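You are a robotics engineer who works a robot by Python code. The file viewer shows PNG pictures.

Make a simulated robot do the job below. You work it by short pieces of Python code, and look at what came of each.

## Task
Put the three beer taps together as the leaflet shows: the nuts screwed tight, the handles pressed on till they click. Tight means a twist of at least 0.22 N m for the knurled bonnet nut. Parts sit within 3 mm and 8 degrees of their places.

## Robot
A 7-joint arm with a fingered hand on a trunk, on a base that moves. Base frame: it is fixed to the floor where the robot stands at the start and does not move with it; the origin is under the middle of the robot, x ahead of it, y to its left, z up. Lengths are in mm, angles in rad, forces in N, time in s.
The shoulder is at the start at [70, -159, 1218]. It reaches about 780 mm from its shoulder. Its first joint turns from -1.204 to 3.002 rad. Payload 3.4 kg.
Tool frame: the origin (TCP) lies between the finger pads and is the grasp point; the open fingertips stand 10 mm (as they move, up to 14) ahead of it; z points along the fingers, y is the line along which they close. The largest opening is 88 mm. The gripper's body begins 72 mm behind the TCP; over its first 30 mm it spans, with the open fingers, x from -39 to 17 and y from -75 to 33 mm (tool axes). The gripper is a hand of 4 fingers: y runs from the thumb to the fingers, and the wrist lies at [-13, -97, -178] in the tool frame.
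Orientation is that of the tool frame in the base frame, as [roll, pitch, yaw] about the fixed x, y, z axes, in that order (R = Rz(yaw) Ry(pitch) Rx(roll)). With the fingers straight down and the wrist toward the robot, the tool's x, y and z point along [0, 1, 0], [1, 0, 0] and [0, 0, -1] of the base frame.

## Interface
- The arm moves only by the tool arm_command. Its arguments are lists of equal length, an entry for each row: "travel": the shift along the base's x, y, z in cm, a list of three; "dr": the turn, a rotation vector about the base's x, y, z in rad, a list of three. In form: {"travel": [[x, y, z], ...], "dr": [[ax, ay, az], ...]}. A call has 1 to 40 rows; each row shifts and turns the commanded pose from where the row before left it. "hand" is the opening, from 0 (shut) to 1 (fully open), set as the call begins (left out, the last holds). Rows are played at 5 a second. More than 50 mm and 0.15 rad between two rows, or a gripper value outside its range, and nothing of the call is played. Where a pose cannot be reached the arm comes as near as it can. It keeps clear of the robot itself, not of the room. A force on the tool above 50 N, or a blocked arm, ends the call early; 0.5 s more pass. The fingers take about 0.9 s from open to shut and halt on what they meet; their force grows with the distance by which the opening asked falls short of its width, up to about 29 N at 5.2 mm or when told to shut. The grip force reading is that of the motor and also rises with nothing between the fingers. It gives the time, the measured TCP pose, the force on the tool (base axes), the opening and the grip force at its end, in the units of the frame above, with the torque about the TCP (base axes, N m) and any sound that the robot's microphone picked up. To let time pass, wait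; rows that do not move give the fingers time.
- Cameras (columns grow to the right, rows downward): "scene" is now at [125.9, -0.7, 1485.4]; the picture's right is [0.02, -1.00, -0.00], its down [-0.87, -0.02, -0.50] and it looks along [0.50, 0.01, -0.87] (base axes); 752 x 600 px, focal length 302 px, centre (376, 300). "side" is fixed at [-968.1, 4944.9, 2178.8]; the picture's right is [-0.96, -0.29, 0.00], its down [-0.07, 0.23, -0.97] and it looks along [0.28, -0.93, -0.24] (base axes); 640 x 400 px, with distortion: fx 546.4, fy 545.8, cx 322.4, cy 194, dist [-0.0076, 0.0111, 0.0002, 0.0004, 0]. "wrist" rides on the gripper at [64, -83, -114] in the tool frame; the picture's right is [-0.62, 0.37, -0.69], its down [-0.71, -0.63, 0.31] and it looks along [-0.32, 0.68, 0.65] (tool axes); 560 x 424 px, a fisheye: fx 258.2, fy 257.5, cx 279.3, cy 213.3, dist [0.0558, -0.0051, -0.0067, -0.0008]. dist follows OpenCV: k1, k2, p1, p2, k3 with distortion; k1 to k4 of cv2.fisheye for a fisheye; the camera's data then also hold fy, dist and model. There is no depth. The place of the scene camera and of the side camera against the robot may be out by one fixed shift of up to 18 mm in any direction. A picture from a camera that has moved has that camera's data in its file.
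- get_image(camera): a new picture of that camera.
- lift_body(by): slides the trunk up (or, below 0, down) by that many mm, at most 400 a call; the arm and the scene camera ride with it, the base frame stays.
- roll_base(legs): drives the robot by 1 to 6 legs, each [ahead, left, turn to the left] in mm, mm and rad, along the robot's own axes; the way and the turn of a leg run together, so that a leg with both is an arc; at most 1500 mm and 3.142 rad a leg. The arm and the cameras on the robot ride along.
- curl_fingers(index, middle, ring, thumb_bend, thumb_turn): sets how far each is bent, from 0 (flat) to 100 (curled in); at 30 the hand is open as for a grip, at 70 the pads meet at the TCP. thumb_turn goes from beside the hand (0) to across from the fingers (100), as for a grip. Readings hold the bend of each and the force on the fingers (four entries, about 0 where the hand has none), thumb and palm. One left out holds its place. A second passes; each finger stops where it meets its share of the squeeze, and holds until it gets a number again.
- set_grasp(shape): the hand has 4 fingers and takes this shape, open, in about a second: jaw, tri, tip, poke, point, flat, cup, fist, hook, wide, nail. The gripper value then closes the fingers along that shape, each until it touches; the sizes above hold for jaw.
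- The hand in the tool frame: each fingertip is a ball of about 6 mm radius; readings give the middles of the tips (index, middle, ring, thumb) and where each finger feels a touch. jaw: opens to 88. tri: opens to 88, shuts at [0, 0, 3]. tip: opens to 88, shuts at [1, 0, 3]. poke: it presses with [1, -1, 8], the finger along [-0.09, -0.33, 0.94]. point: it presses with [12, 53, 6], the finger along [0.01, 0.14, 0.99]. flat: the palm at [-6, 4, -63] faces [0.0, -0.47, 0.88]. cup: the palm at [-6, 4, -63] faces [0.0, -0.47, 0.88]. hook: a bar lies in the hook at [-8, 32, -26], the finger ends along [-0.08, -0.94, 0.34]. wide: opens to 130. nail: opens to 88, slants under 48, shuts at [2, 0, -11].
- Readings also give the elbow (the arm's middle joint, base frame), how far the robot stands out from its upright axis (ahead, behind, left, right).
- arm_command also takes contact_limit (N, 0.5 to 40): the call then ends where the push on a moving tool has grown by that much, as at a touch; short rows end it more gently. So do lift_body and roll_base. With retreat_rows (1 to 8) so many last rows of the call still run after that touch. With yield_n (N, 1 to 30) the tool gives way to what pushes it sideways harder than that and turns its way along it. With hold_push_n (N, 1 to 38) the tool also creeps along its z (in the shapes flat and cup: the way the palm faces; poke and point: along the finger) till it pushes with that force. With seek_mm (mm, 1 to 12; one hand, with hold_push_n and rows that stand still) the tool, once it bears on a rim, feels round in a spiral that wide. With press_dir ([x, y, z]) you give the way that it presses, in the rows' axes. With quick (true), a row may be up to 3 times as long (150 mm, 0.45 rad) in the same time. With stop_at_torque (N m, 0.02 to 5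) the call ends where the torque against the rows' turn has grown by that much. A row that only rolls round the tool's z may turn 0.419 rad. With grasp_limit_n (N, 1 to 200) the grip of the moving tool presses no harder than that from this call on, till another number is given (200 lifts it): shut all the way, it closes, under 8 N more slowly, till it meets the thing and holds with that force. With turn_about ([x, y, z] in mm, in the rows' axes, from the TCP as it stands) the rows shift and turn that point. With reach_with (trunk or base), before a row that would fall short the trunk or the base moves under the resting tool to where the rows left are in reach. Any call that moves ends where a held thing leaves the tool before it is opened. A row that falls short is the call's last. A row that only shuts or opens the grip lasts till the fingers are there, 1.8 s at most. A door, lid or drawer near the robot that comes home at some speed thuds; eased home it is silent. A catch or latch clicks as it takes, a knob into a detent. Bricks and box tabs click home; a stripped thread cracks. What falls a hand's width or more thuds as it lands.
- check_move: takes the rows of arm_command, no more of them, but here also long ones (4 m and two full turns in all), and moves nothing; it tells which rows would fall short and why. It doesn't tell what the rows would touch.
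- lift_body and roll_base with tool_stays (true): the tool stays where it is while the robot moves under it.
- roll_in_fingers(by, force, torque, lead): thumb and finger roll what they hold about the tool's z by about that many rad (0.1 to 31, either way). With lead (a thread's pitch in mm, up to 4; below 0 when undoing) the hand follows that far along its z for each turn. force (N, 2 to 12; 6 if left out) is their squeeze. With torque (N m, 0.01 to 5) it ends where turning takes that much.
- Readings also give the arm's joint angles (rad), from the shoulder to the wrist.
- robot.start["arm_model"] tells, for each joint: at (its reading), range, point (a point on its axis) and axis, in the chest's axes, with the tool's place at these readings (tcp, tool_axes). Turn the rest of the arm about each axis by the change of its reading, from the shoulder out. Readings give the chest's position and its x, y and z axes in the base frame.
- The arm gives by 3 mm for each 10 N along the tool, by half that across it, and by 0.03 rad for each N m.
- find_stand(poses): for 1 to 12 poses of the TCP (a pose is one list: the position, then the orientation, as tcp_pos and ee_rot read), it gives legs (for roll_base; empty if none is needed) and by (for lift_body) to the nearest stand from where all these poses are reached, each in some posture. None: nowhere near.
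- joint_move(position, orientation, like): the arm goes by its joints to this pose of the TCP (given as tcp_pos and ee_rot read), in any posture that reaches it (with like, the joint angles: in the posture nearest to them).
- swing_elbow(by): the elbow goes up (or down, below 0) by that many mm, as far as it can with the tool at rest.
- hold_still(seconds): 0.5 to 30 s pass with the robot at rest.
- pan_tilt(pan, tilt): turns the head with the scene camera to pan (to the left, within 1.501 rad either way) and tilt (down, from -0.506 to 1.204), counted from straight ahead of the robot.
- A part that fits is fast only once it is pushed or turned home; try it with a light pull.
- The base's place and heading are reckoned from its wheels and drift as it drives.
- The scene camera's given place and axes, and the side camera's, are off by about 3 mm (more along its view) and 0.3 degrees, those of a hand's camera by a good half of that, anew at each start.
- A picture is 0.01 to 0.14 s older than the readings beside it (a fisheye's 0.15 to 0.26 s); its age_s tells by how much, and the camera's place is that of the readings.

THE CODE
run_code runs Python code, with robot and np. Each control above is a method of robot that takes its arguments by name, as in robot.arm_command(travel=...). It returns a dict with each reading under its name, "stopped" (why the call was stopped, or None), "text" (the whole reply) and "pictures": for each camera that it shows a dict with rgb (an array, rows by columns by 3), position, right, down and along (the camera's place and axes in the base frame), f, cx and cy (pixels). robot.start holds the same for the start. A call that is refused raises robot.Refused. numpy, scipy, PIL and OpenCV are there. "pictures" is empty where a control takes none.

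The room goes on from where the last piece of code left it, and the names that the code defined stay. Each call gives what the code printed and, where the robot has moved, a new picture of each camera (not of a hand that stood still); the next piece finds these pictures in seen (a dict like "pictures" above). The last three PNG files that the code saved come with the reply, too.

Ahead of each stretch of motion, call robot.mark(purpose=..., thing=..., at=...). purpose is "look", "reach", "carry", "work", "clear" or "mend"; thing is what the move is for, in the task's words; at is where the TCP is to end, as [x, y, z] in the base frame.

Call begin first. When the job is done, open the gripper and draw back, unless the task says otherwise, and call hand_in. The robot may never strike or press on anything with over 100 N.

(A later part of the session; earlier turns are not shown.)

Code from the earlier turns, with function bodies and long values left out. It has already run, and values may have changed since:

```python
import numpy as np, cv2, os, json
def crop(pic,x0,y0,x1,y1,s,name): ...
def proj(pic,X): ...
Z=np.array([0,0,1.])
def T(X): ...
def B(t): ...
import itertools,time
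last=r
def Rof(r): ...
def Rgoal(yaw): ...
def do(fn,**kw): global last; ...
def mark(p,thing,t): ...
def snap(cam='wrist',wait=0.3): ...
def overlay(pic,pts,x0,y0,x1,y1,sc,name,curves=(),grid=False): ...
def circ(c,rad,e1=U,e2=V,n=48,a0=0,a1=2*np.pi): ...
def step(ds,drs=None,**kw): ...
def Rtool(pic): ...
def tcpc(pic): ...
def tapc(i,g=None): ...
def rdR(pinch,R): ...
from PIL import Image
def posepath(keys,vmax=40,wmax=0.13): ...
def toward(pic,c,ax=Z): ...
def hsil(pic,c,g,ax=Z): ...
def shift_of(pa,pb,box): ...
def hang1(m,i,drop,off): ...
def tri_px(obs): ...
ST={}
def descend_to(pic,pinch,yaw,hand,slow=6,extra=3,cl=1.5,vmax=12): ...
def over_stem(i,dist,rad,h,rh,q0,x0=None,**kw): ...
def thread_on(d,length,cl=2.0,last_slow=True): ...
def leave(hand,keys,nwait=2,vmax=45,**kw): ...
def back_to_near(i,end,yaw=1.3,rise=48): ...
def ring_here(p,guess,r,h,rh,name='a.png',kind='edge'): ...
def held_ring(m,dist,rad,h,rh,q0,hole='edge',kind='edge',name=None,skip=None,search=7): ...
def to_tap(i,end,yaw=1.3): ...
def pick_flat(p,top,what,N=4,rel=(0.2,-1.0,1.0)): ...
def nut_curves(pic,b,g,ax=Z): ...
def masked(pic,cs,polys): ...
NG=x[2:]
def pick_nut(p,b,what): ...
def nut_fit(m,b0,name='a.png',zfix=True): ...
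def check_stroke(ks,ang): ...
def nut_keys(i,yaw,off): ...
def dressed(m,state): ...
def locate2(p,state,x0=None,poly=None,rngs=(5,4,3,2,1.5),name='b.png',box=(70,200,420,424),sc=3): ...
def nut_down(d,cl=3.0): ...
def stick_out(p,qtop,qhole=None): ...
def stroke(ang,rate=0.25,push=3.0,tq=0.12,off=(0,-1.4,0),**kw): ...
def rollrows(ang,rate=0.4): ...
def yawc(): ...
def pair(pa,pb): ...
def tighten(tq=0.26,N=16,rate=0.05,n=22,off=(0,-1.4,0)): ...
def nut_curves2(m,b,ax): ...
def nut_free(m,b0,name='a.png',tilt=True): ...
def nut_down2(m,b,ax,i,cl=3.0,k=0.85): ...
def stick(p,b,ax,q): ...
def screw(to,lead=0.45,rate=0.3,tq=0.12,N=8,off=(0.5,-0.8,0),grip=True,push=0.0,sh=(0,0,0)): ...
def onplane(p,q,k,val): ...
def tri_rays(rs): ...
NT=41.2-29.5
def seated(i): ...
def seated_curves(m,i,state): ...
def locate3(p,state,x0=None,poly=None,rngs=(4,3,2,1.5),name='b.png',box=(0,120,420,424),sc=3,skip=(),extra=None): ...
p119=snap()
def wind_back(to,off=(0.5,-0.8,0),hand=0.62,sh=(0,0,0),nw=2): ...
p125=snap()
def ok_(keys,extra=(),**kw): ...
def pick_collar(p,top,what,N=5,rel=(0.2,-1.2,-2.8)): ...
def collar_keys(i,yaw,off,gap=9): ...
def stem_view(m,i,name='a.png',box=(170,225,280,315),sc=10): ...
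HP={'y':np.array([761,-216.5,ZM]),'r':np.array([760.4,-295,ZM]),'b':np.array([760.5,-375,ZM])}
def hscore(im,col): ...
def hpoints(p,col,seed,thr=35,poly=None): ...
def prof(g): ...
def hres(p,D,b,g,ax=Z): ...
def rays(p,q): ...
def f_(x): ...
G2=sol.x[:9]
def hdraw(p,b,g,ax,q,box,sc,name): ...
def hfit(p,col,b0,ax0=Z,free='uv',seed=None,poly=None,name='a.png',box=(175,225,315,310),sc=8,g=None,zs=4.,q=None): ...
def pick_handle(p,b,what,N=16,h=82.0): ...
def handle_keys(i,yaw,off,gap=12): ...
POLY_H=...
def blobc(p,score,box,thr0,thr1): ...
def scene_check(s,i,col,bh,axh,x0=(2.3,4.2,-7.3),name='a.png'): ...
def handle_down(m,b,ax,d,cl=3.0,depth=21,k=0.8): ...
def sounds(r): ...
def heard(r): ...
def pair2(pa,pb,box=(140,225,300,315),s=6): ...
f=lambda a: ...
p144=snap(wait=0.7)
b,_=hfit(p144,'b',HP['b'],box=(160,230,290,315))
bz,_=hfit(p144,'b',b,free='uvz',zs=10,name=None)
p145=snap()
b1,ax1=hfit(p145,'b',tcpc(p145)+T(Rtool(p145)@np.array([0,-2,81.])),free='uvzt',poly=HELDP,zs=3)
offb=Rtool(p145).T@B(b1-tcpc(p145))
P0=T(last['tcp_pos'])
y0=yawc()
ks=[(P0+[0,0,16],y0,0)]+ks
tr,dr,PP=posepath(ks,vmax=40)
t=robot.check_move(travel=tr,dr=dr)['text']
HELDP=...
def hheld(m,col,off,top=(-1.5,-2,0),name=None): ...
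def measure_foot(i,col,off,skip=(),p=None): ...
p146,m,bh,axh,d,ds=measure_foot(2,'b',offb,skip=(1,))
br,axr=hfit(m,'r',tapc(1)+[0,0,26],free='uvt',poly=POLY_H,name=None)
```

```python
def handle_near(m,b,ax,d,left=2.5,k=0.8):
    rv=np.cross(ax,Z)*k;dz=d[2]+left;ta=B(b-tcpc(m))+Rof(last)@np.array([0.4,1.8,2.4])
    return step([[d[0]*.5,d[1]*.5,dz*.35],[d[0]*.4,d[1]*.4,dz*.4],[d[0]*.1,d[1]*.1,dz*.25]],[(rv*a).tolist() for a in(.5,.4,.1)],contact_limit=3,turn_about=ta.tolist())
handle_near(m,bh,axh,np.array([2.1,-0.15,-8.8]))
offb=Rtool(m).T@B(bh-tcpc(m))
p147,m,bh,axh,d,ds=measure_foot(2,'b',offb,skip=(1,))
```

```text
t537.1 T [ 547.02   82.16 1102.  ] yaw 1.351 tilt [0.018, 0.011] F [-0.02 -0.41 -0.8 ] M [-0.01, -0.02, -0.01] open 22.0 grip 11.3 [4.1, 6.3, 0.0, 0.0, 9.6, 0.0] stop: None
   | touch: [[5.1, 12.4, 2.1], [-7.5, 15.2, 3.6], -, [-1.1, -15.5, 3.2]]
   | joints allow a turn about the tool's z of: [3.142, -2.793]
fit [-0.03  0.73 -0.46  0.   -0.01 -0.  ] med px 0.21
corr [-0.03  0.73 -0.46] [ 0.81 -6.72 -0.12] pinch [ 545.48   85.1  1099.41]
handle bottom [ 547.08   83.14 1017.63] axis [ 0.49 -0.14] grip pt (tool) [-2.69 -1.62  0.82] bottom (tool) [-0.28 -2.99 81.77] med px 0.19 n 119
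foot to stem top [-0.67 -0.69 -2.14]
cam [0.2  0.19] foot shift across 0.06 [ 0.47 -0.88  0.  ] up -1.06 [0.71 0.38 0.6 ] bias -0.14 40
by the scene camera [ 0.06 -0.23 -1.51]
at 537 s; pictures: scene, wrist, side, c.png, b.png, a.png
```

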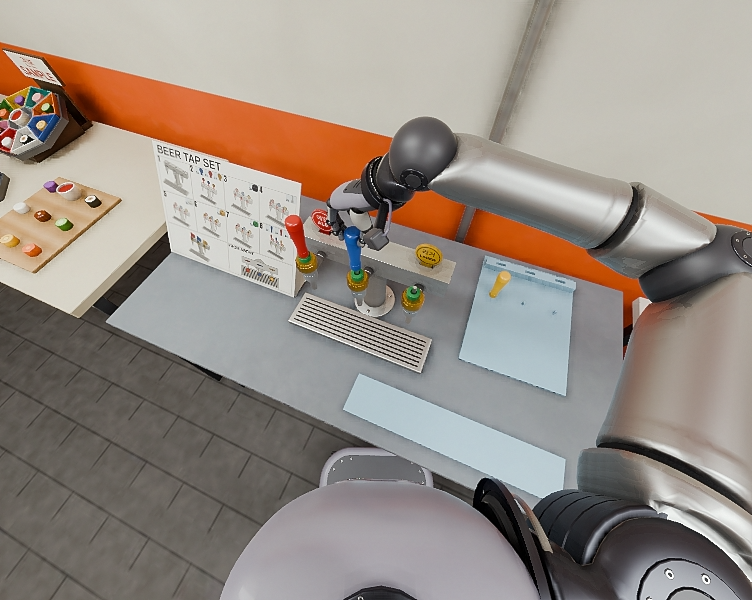

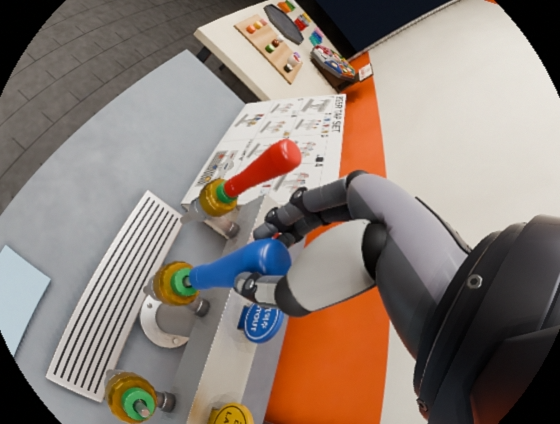

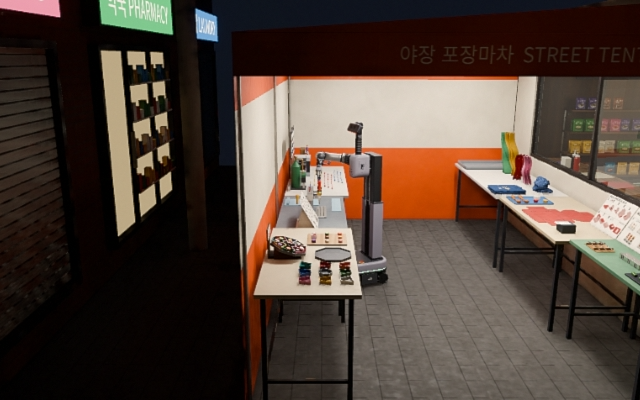

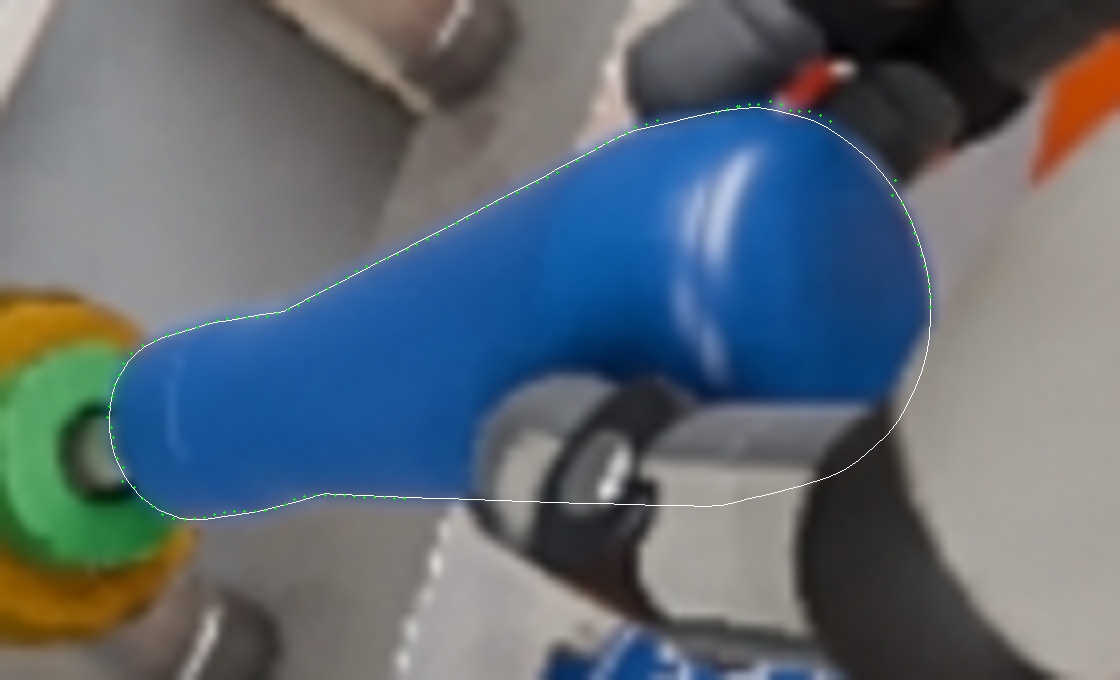

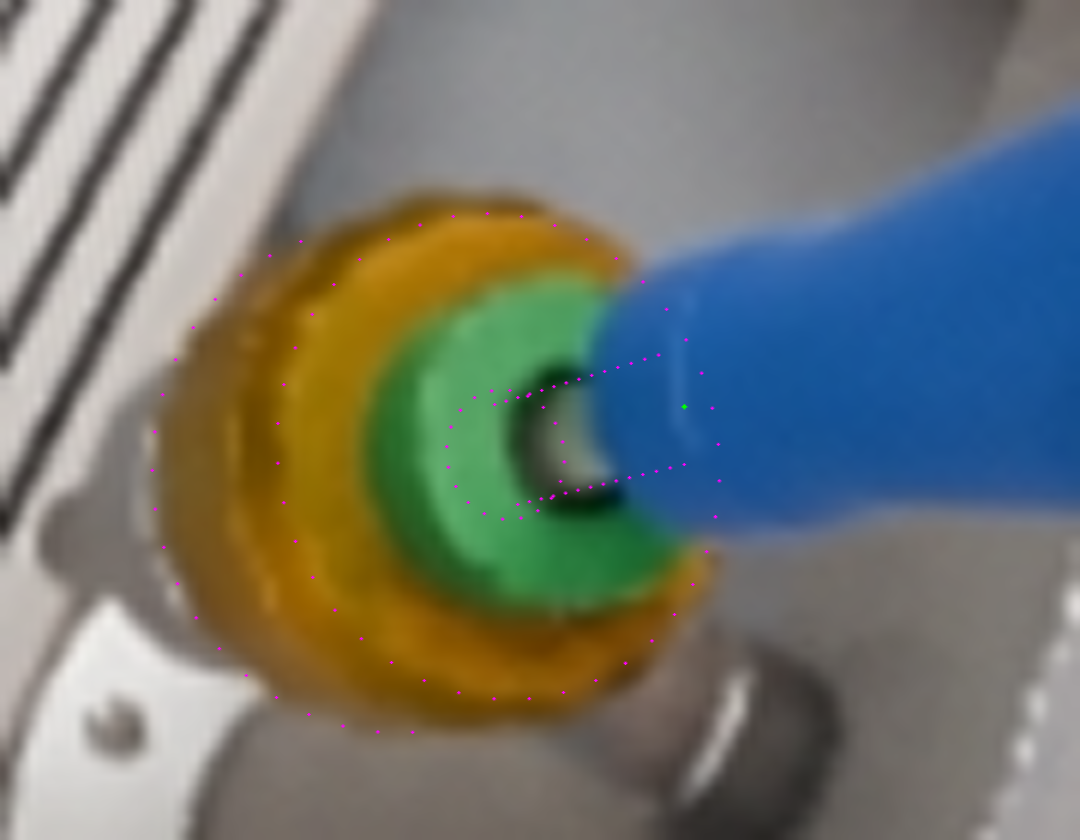

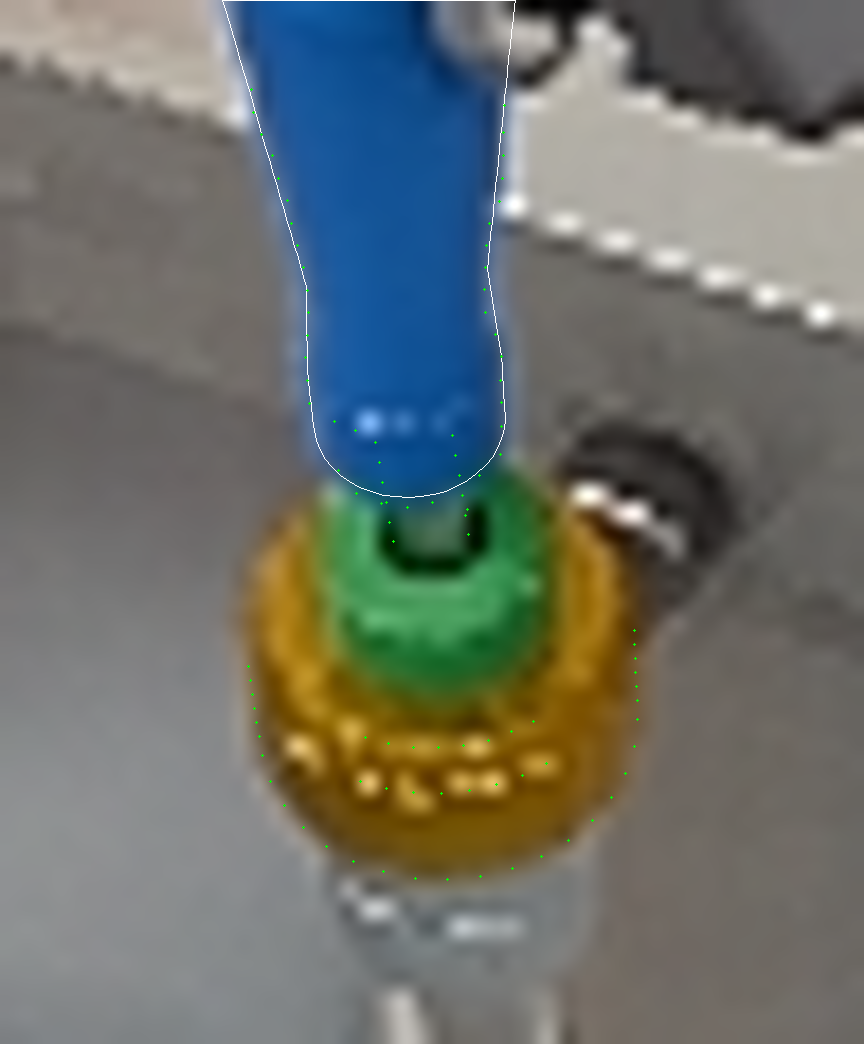

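```python
z0=last['tcp_pos'][2]
r=step([[-0.5,-0.6,-1],[0,0,-1.5],[0,0,-2],[0,0,-2]]+[[0,0,-3]]*5,contact_limit=4);print('went down',z0-last['tcp_pos'][2],heard(r))
p148=snap();crop(p148,130,200,320,330,6,'b.png')
```

```text
t539.6 T [ 546.51   82.21 1086.5 ] yaw 1.351 tilt [0.018, 0.011] F [ 0.14 -0.57  0.  ] M [-0.02, 0.01, 0.01] open 22.0 grip 14.9 [5.7, 7.1, 0.0, 0.1, 11.8, 0.0] stop: stopped in row 9: the force on the tool changed by as much as was asked; the commanded pose now lies on the row's line, as far along as the tool got
   | touch: [[4.6, 12.8, 4.6], [-6.7, 14.9, 3.8], -, [-0.1, -15.5, 2.8]]
   | joints allow a turn about the tool's z of: [3.142, -2.967]
   | heard: snap
   | stopped in row 9: the force on the tool changed by as much as was asked; the commanded pose now lies on the row's line, as far along as the tool got
went down 15.5 ['heard: snap']
at 540 s; pictures: scene, wrist, side, b.png
```

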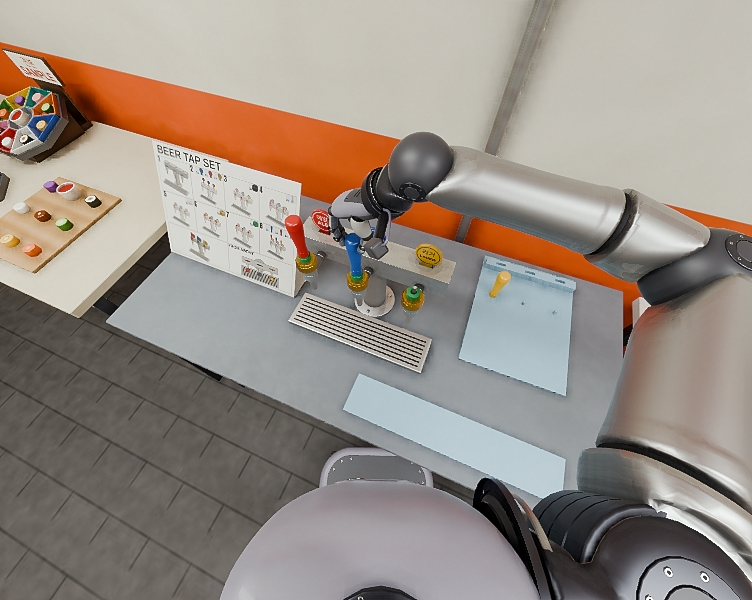

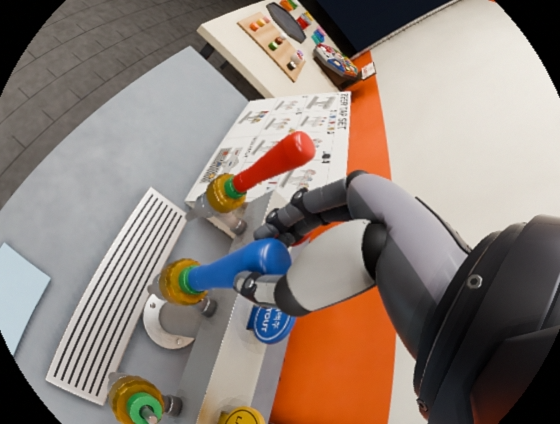

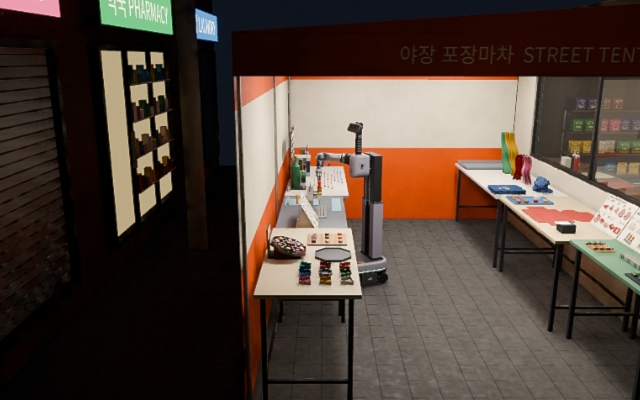

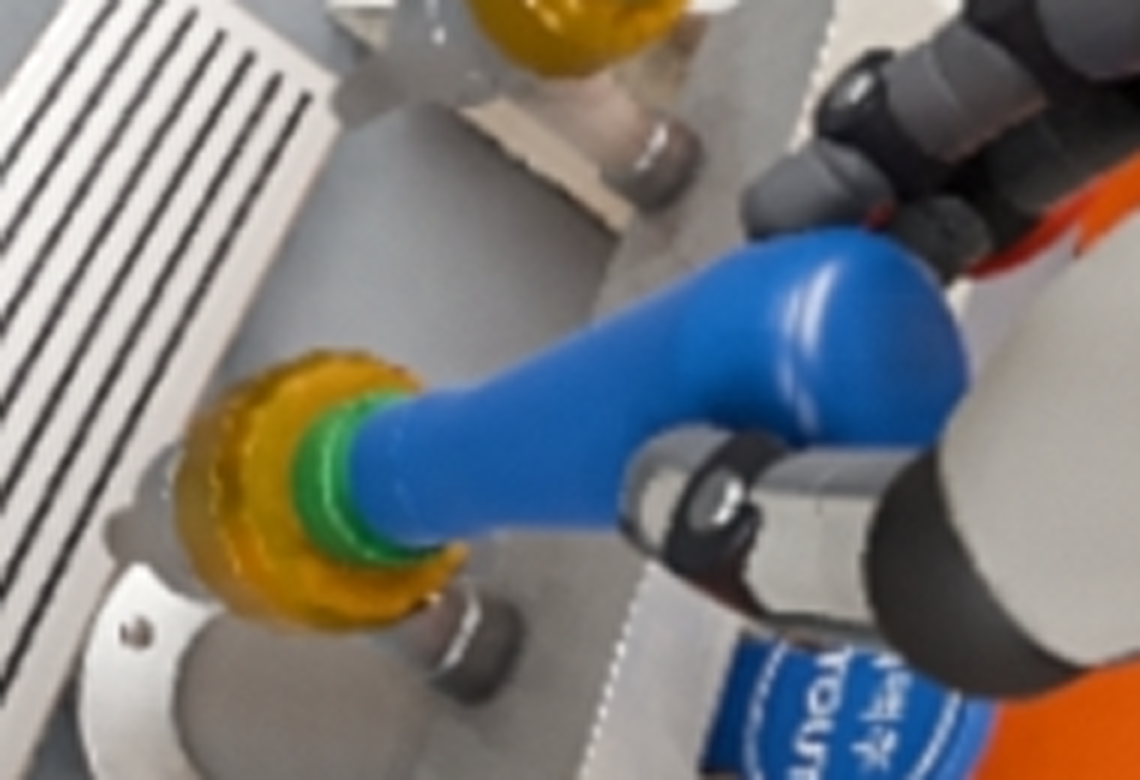

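```python
mark('work','blue handle on tap 2',T(last['tcp_pos']))
z0=last['tcp_pos'][2]
r=step([[0,0,-2]]*4+[[0,0,-1.5]]*2,contact_limit=14);print('press: moved',round(last['tcp_pos'][2]-z0,1),last['contact_force'],heard(r))
pa=snap();f0=last['contact_force'][2];n=max(f0,0)/1.2+2.6
r=step([[0,0,n/6]]*6);print('pull: moved',round(last['tcp_pos'][2]-z0,1),last['contact_force'],heard(r))
pb=snap();pair2(pa,pb)
for p in(p148,pa,pb):
    m,x=locate3(p,{1:'n',2:'n',3:'n'},poly=POLY_H,rngs=(4,3,2,1.5),name=None,skip=(1,));bh,axh=hheld(m,'b',offb);dd=bh-tapc(2);print('   foot over rim, put on the axis: %.1f'%(dd[2]+(dd[:2]@[.77,.64])/.525))
```

```text
t541.0 T [ 544.94   81.85 1083.6 ] yaw 1.350 tilt [0.025, 0.019] F [-1.21 -0.88 13.3 ] M [-0.01, -0.02, -0.02] open 22.9 grip 16.4 [6.2, 10.2, 0.1, 0.1, 15.4, 0.0] stop: None
   | touch: [[5.2, 11.9, 1.9], [-7.7, 14.2, 2.5], -, [-1.7, -14.6, 2.4]]
   | joints allow a turn about the tool's z of: [3.142, -2.967]
press: moved -2.9 [-0.9, -1.2, 13.3] []
t542.7 T [ 545.73   80.67 1087.8 ] yaw 1.349 tilt [0.016, 0.009] F [-0.63 -0.02 -4.3 ] M [-0.03, -0.01, 0.0] open 22.3 grip 16.5 [4.7, 6.1, 0.0, 0.0, 10.8, 0.1] stop: None
   | touch: [[3.4, 11.9, 3.2], [-6.7, 14.2, 3.3], -, [-0.8, -15.5, 2.8]]
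   | joints allow a turn about the tool's z of: [3.142, -2.967]
pull: moved 1.3 [-0.6, -0.2, -4.3] []
fit [ 0.08  1.9  -0.87  0.   -0.    0.  ] med px 0.19
corr [ 0.08  1.9  -0.87] [ 0.09 -3.29  0.48] pinch [ 545.49   85.24 1084.19]
handle bottom [ 546.29   81.75 1002.72] axis [0.95 0.86] grip pt (tool) [-2.58 -1.76  0.51] bottom (tool) [-0.14 -4.32 81.43] med px 0.20 n 121
   foot over rim, put on the axis: 28.2
fit [ 0.18  2.14  2.07  0.   -0.    0.  ] med px 0.13
corr [0.18 2.14 2.07] [ 0.   -0.54  0.35] pinch [ 544.07   85.06 1082.48]
handle bottom [ 546.4   82.  1001.3] axis [0.88 1.13] grip pt (tool) [-3.79 -0.64  0.27] bottom (tool) [-1.24 -4.3  81.15] med px 0.25 n 117
   foot over rim, put on the axis: 27.2
fit [-0.    1.94 -1.45  0.   -0.01  0.  ] med px 0.21
corr [-0.    1.94 -1.45] [ 0.3  -6.63  1.08] pinch [ 545.38   84.77 1085.08]
handle bottom [ 546.62   81.63 1003.13] axis [1.21 0.57] grip pt (tool) [-3.37 -1.64  1.02] bottom (tool) [-0.33 -3.83 81.94] med px 0.19 n 124
   foot over rim, put on the axis: 28.9
at 543 s; pictures: scene, wrist, side, a.png
```

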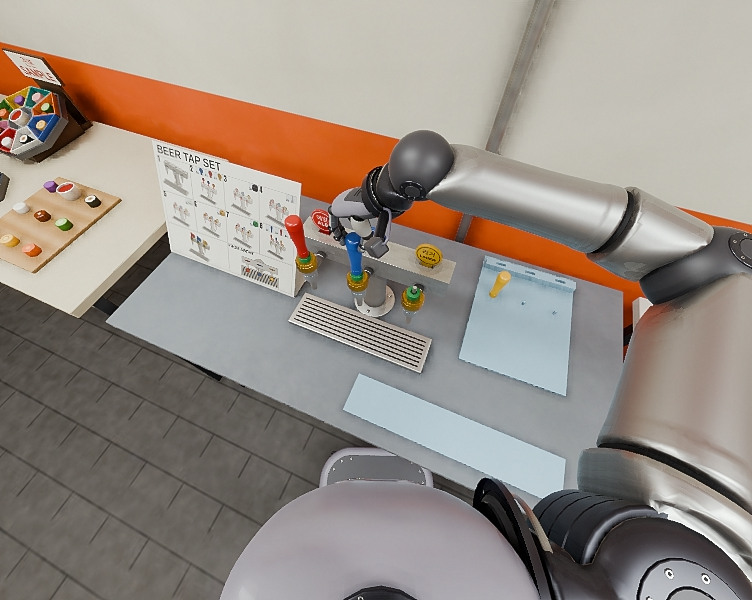

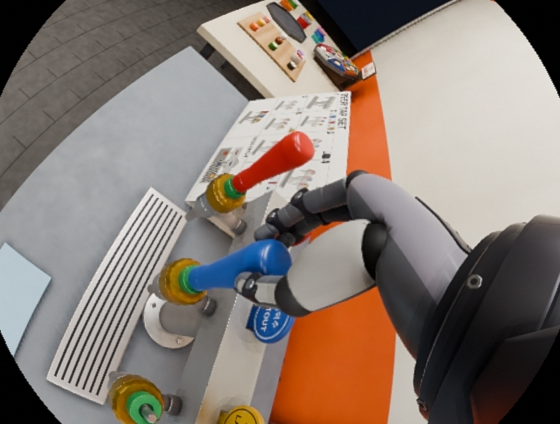

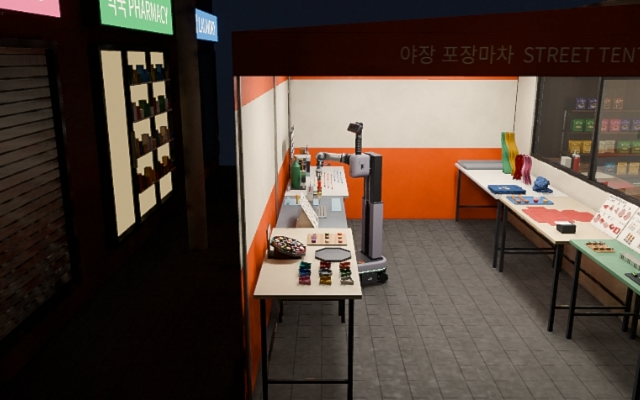

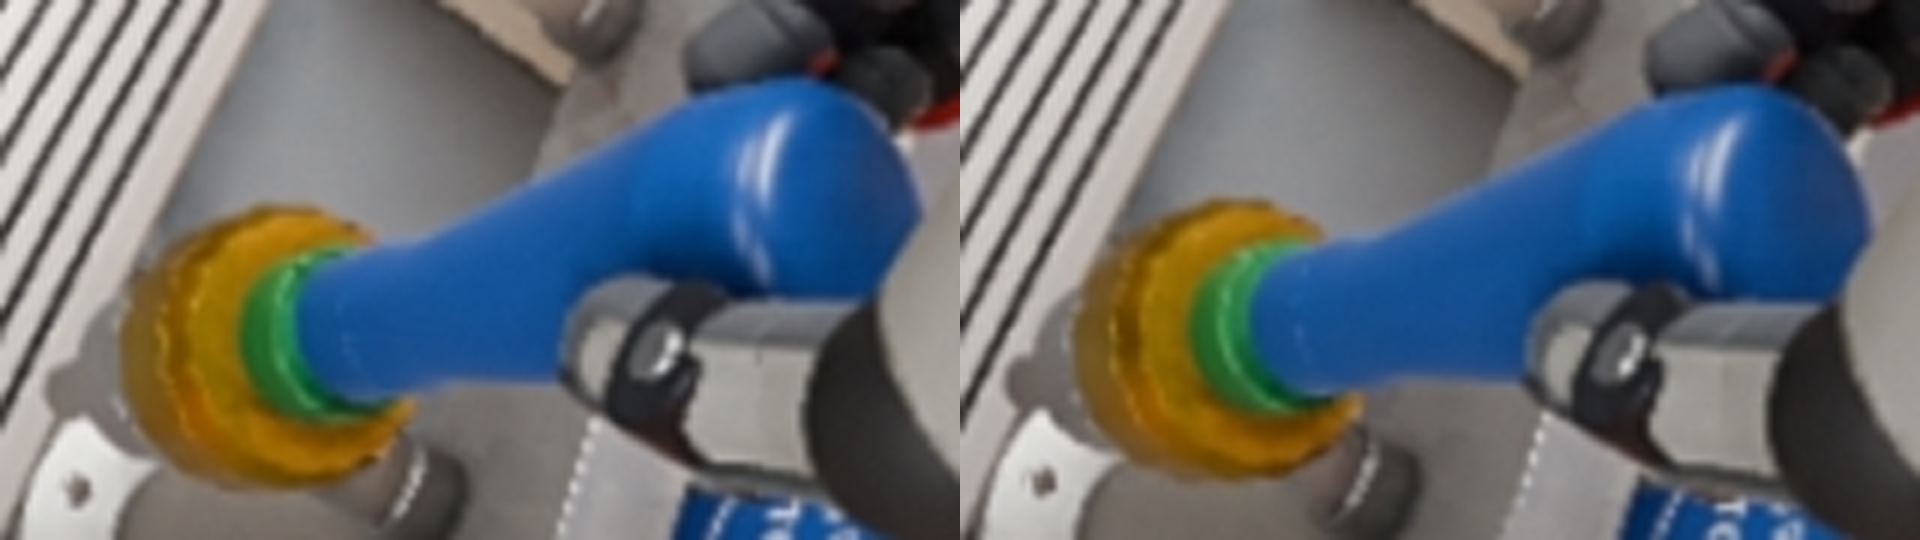

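```python
c=B(tapc(1));d_,s_=toward(m,c)
overlay(m,[],200,160,260,215,18,'a.png',[circ(c+NT*Z,12,d_,s_,14,-1.3,1.3),circ(c+(NT+11.5)*Z,12,d_,s_,14,-1.3,1.3),circ(c+28*Z,9.9,d_,s_,14,-1.3,1.3),circ(c+NT*Z,NG[2],d_,s_,20,-1.3,1.3)])
# leaflet views: straighten the best one
def flat_leaf(p,name,box=(0,430,0,305),sc=3):
    o=np.array([556.7,287,765.]);up=np.array([706,292,1022.])-o;up/=np.linalg.norm(up);lf=np.array([6.5,424.7,0]);lf/=np.linalg.norm(lf)
    a=np.arange(box[1],box[0],-1/sc);b=np.arange(box[3],box[2],-1/sc);P=o[None,None]+a[None,:,None]*lf+b[:,None,None]*up
    q=proj(p,np.array([B(v) for v in np.eye(3)]).T.dot(P.reshape(-1,3).T).T).reshape(len(b),len(a),2).astype(np.float32)
    Image.fromarray(cv2.remap(p['rgb'],q[...,0],q[...,1],cv2.INTER_CUBIC)).save(name)
flat_leaf(p125,'b.png',box=(0,430,0,200))
flat_leaf(p119,'c.png',box=(-10,130,70,200),sc=8)
```

```text
at 543 s; pictures: a.png, b.png, c.png
```

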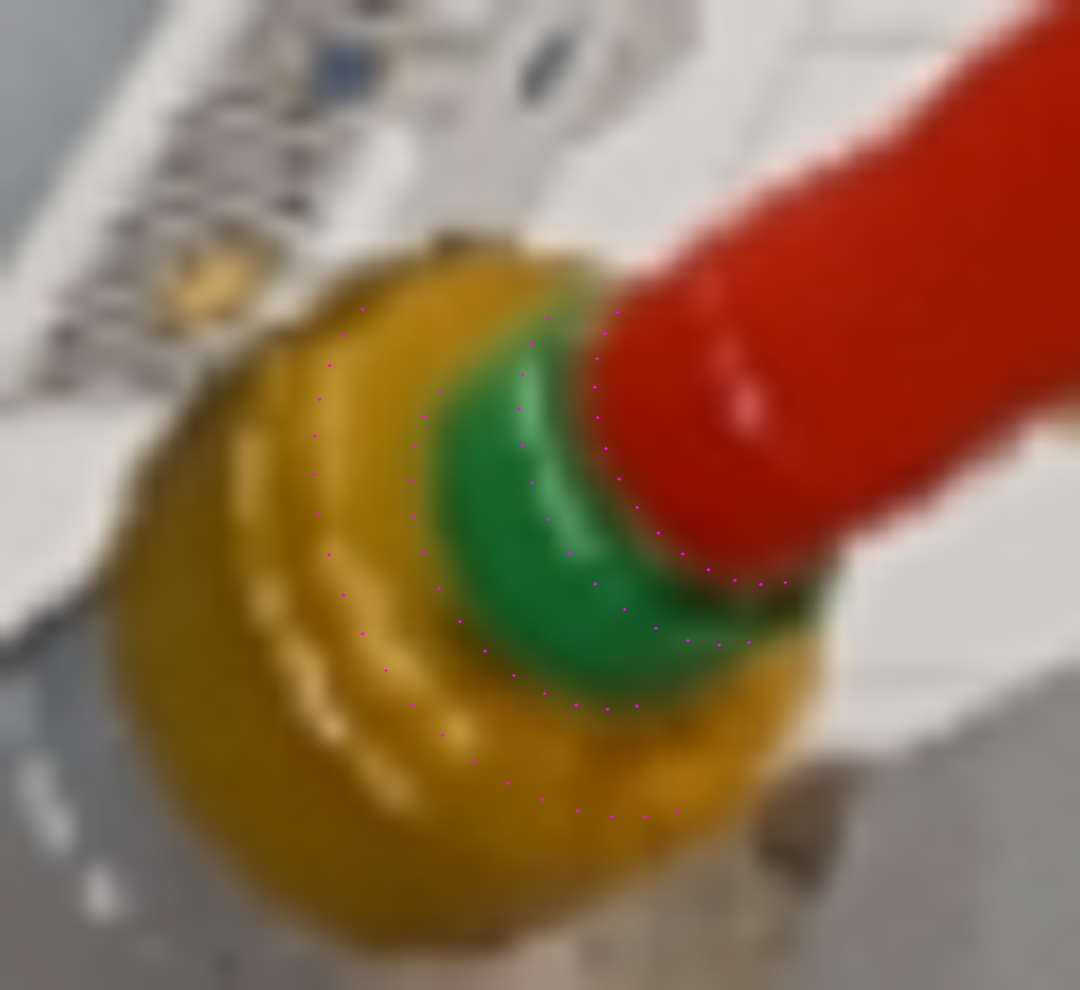

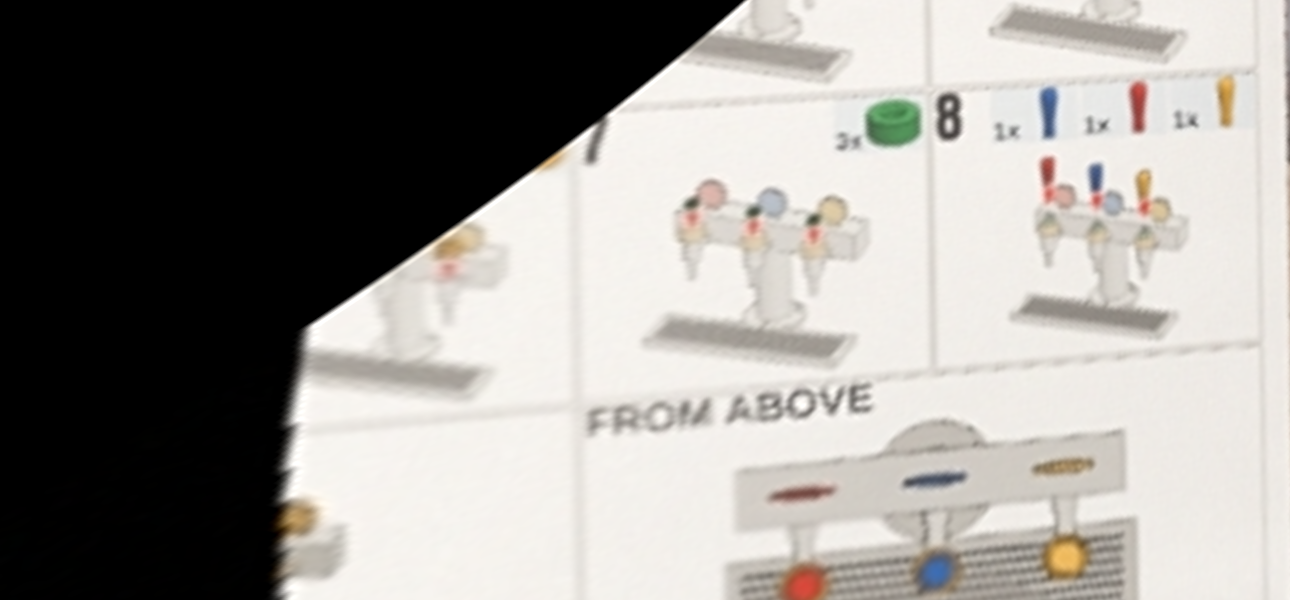

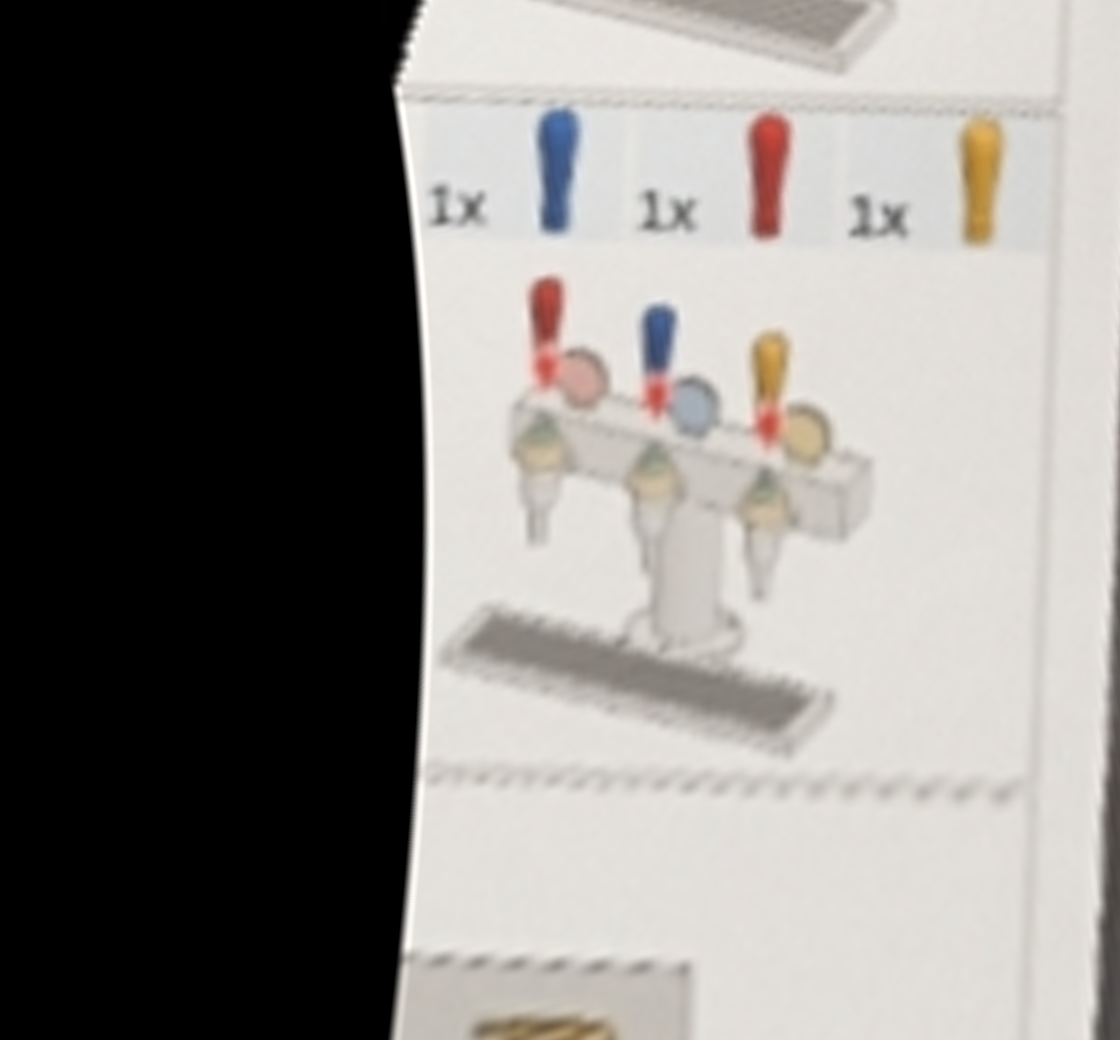

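```python
P0=T(last['tcp_pos']);y0=yawc();yw=1.35
end=rdR(HP['y']+T(Rgoal(yw)@np.array([0,1.8,0]))+[0,0,96.4+20],Rgoal(yw))
keys=[(P0+[0,0,22],y0,0),(P0+[2,-16,42],y0,0),((585,-45,1112),yw,0),((665,-150,1035),yw,0),(end+[-14,8,34],yw,0),(end,yw,0)]
t,PP=ok_(keys,extra=[[0,0,-40]],vmax=45);print(t,PP.round(0).tolist());assert t.startswith('every')
```

```text
every row is in reach [[546.0, 81.0, 1088.0], [546.0, 82.0, 1105.0], [548.0, 63.0, 1131.0], [558.0, 23.0, 1139.0], [572.0, -15.0, 1127.0], [588.0, -50.0, 1109.0], [607.0, -83.0, 1090.0], [629.0, -112.0, 1069.0], [653.0, -139.0, 1047.0], [678.0, -162.0, 1021.0], [702.0, -182.0, 992.0], [724.0, -199.0, 960.0], [743.0, -211.0, 925.0], [754.0, -218.0, 899.0], [759.0, -221.0, 886.0]]
at 543 s; pictures: scene, wrist, side
```

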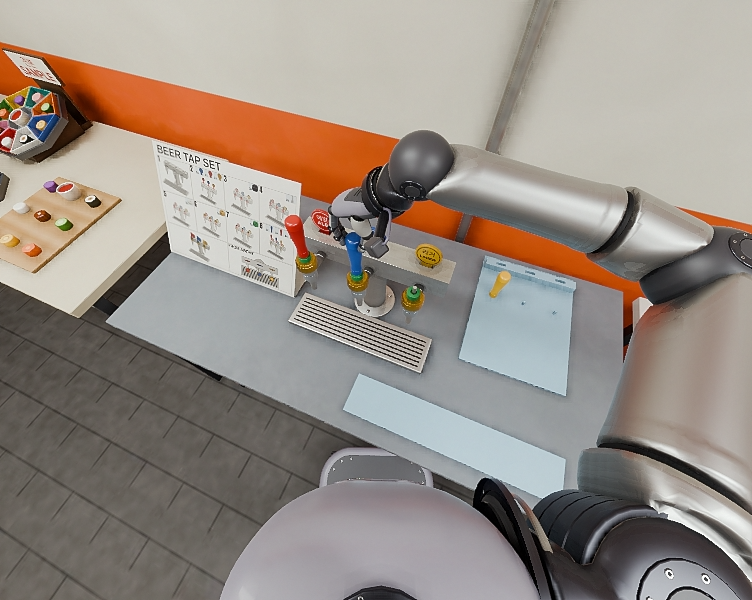

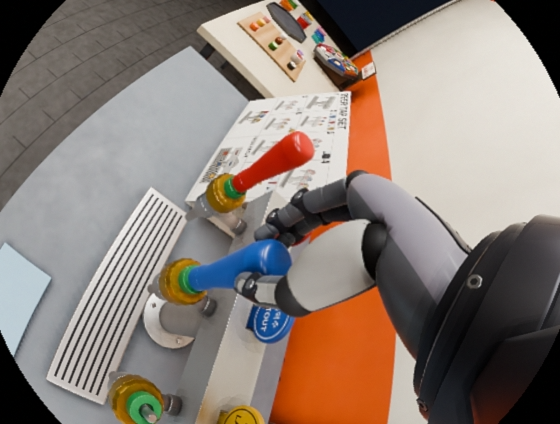

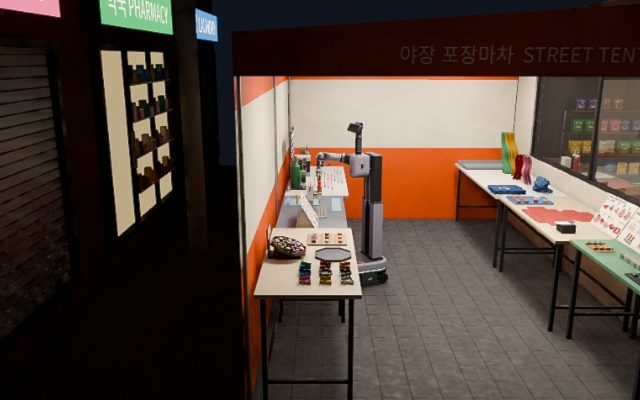

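```python
mark('reach','yellow handle',end)
leave(0.52,keys)
p149=snap(wait=0.9)
b,_=hfit(p149,'y',HP['y'],box=(160,230,290,315));bz,_=hfit(p149,'y',b,free='uvz',zs=10,name=None)
```

```text
[[546.0, 81.0, 1088.0], [546.0, 82.0, 1105.0], [548.0, 63.0, 1131.0], [558.0, 23.0, 1139.0], [572.0, -15.0, 1127.0], [588.0, -50.0, 1109.0], [607.0, -83.0, 1090.0], [629.0, -112.0, 1069.0], [653.0, -139.0, 1047.0], [678.0, -162.0, 1021.0], [702.0, -182.0, 992.0], [724.0, -199.0, 960.0], [743.0, -211.0, 925.0], [754.0, -218.0, 899.0], [759.0, -221.0, 886.0]]
t547.5 T [ 759.64 -220.11  886.2 ] yaw 1.349 tilt [0.002, 0.001] F [ 0.79  0.18 -0.3 ] M [0.0, 0.0, -0.02] open 44.9 grip 0.0 [0.0, 0.0, 0.0, 0.1, 0.1, 0.0] stop: None
   | joints allow a turn about the tool's z of: [0.524, -0.524]
handle bottom [ 761.38 -218.05  767.5 ] axis [0. 0.] grip pt (tool) [-1.91  0.73 36.33] bottom (tool) [ -1.66   0.41 117.33] med px 0.21 n 132
handle bottom [ 760.36 -218.95  769.24] axis [0. 0.] grip pt (tool) [-1.11 -0.37 34.59] bottom (tool) [ -0.87  -0.69 115.59] med px 0.10 n 132
at 548 s; pictures: scene, wrist, side, a.png
```

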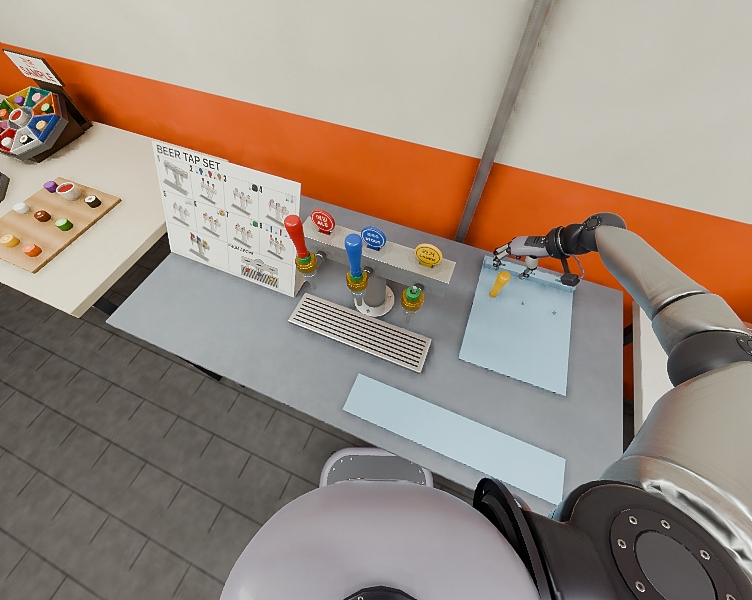

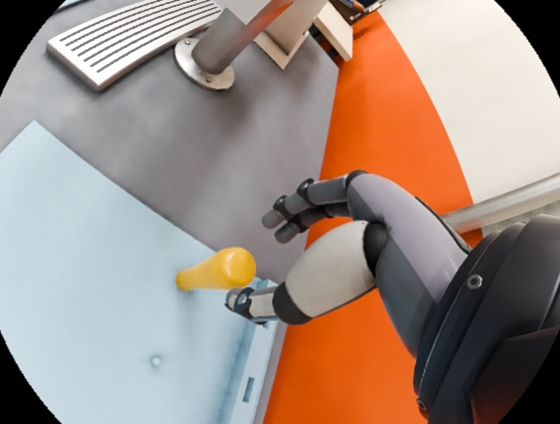

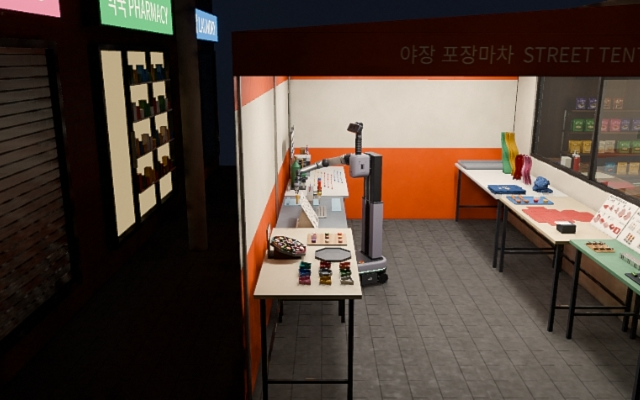

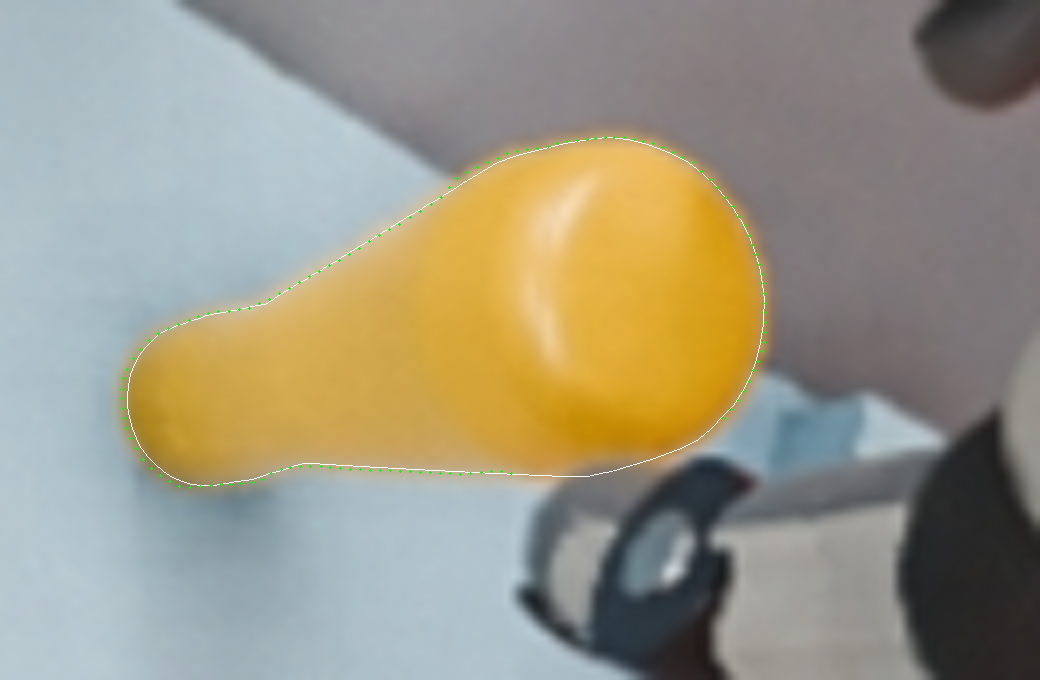

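```python
pick_handle(p149,0.3*b+0.7*bz,'yellow handle')
p150=snap()
b1,ax1=hheld(p150,'y',[0,-2,81.],top=(0,-2,0),name='a.png')
offy=Rtool(p150).T@B(b1-tcpc(p150));P0=T(last['tcp_pos']);y0=yawc()
ks=handle_keys(3,1.35,offy,gap=8);end=ks[-1][0]
ks=[(P0+[0,0,16],y0,0),(P0+[-1,0,33],y0,0),((700,-205,975),y0,0),((605,-165,1078),y0,0),((558,-95,1125),y0,0),(end+[1,-22,14],1.35,0),(end,1.35,0)]
t,PP=ok_(ks,extra=[[0,0,-14]]*2,vmax=40);print(t,PP.round(0).tolist())
```

```text
t549.0 T [ 762.06 -218.35  853.5 ] yaw 1.349 tilt [0.002, 0.001] F [-0.78 -0.49  0.4 ] M [0.0, -0.03, -0.01] open 44.9 grip 0.0 [0.0, 0.0, 0.0, 0.0, 0.0, 0.0] stop: None
   | joints allow a turn about the tool's z of: [0.524, -0.349]
t550.8 T [ 761.71 -218.45  853.7 ] yaw 1.349 tilt [0.004, -0.0] F [ 0.96 -0.29  1.3 ] M [-0.04, 0.0, 0.0] open 22.4 grip 12.8 [4.3, 6.0, 0.1, 0.0, 10.8, 0.1] stop: None
   | mean force: [0.21, 0.26, 0.56]
   | touch: [[6.5, 12.9, 4.1], [-7.1, 13.4, 4.5], -, [0.1, -14.4, 3.1]]
   | joints allow a turn about the tool's z of: [0.524, -0.349]
   tips [[7.6, 16.6, 2.9], [-8.1, 17.2, 3.5], [-21.0, -6.4, -51.6], [0.1, -19.3, 2.7]]
handle bottom [ 759.57 -218.8   768.23] axis [-0.25  0.12] grip pt (tool) [ 0.96 -2.27 -0.1 ] bottom (tool) [ 1.04 -2.52 80.89] med px 0.14 n 115
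every row is in reach [[762.0, -218.0, 854.0], [762.0, -218.0, 869.0], [758.0, -218.0, 898.0], [741.0, -214.0, 931.0], [716.0, -209.0, 959.0], [690.0, -203.0, 985.0], [665.0, -196.0, 1011.0], [640.0, -187.0, 1038.0], [617.0, -174.0, 1064.0], [596.0, -156.0, 1089.0], [577.0, -132.0, 1110.0], [561.0, -102.0, 1124.0], [550.0, -66.0, 1124.0], [547.0, -44.0, 1114.0], [547.0, -34.0, 1107.0]]
at 551 s; pictures: scene, wrist, side, a.png
```

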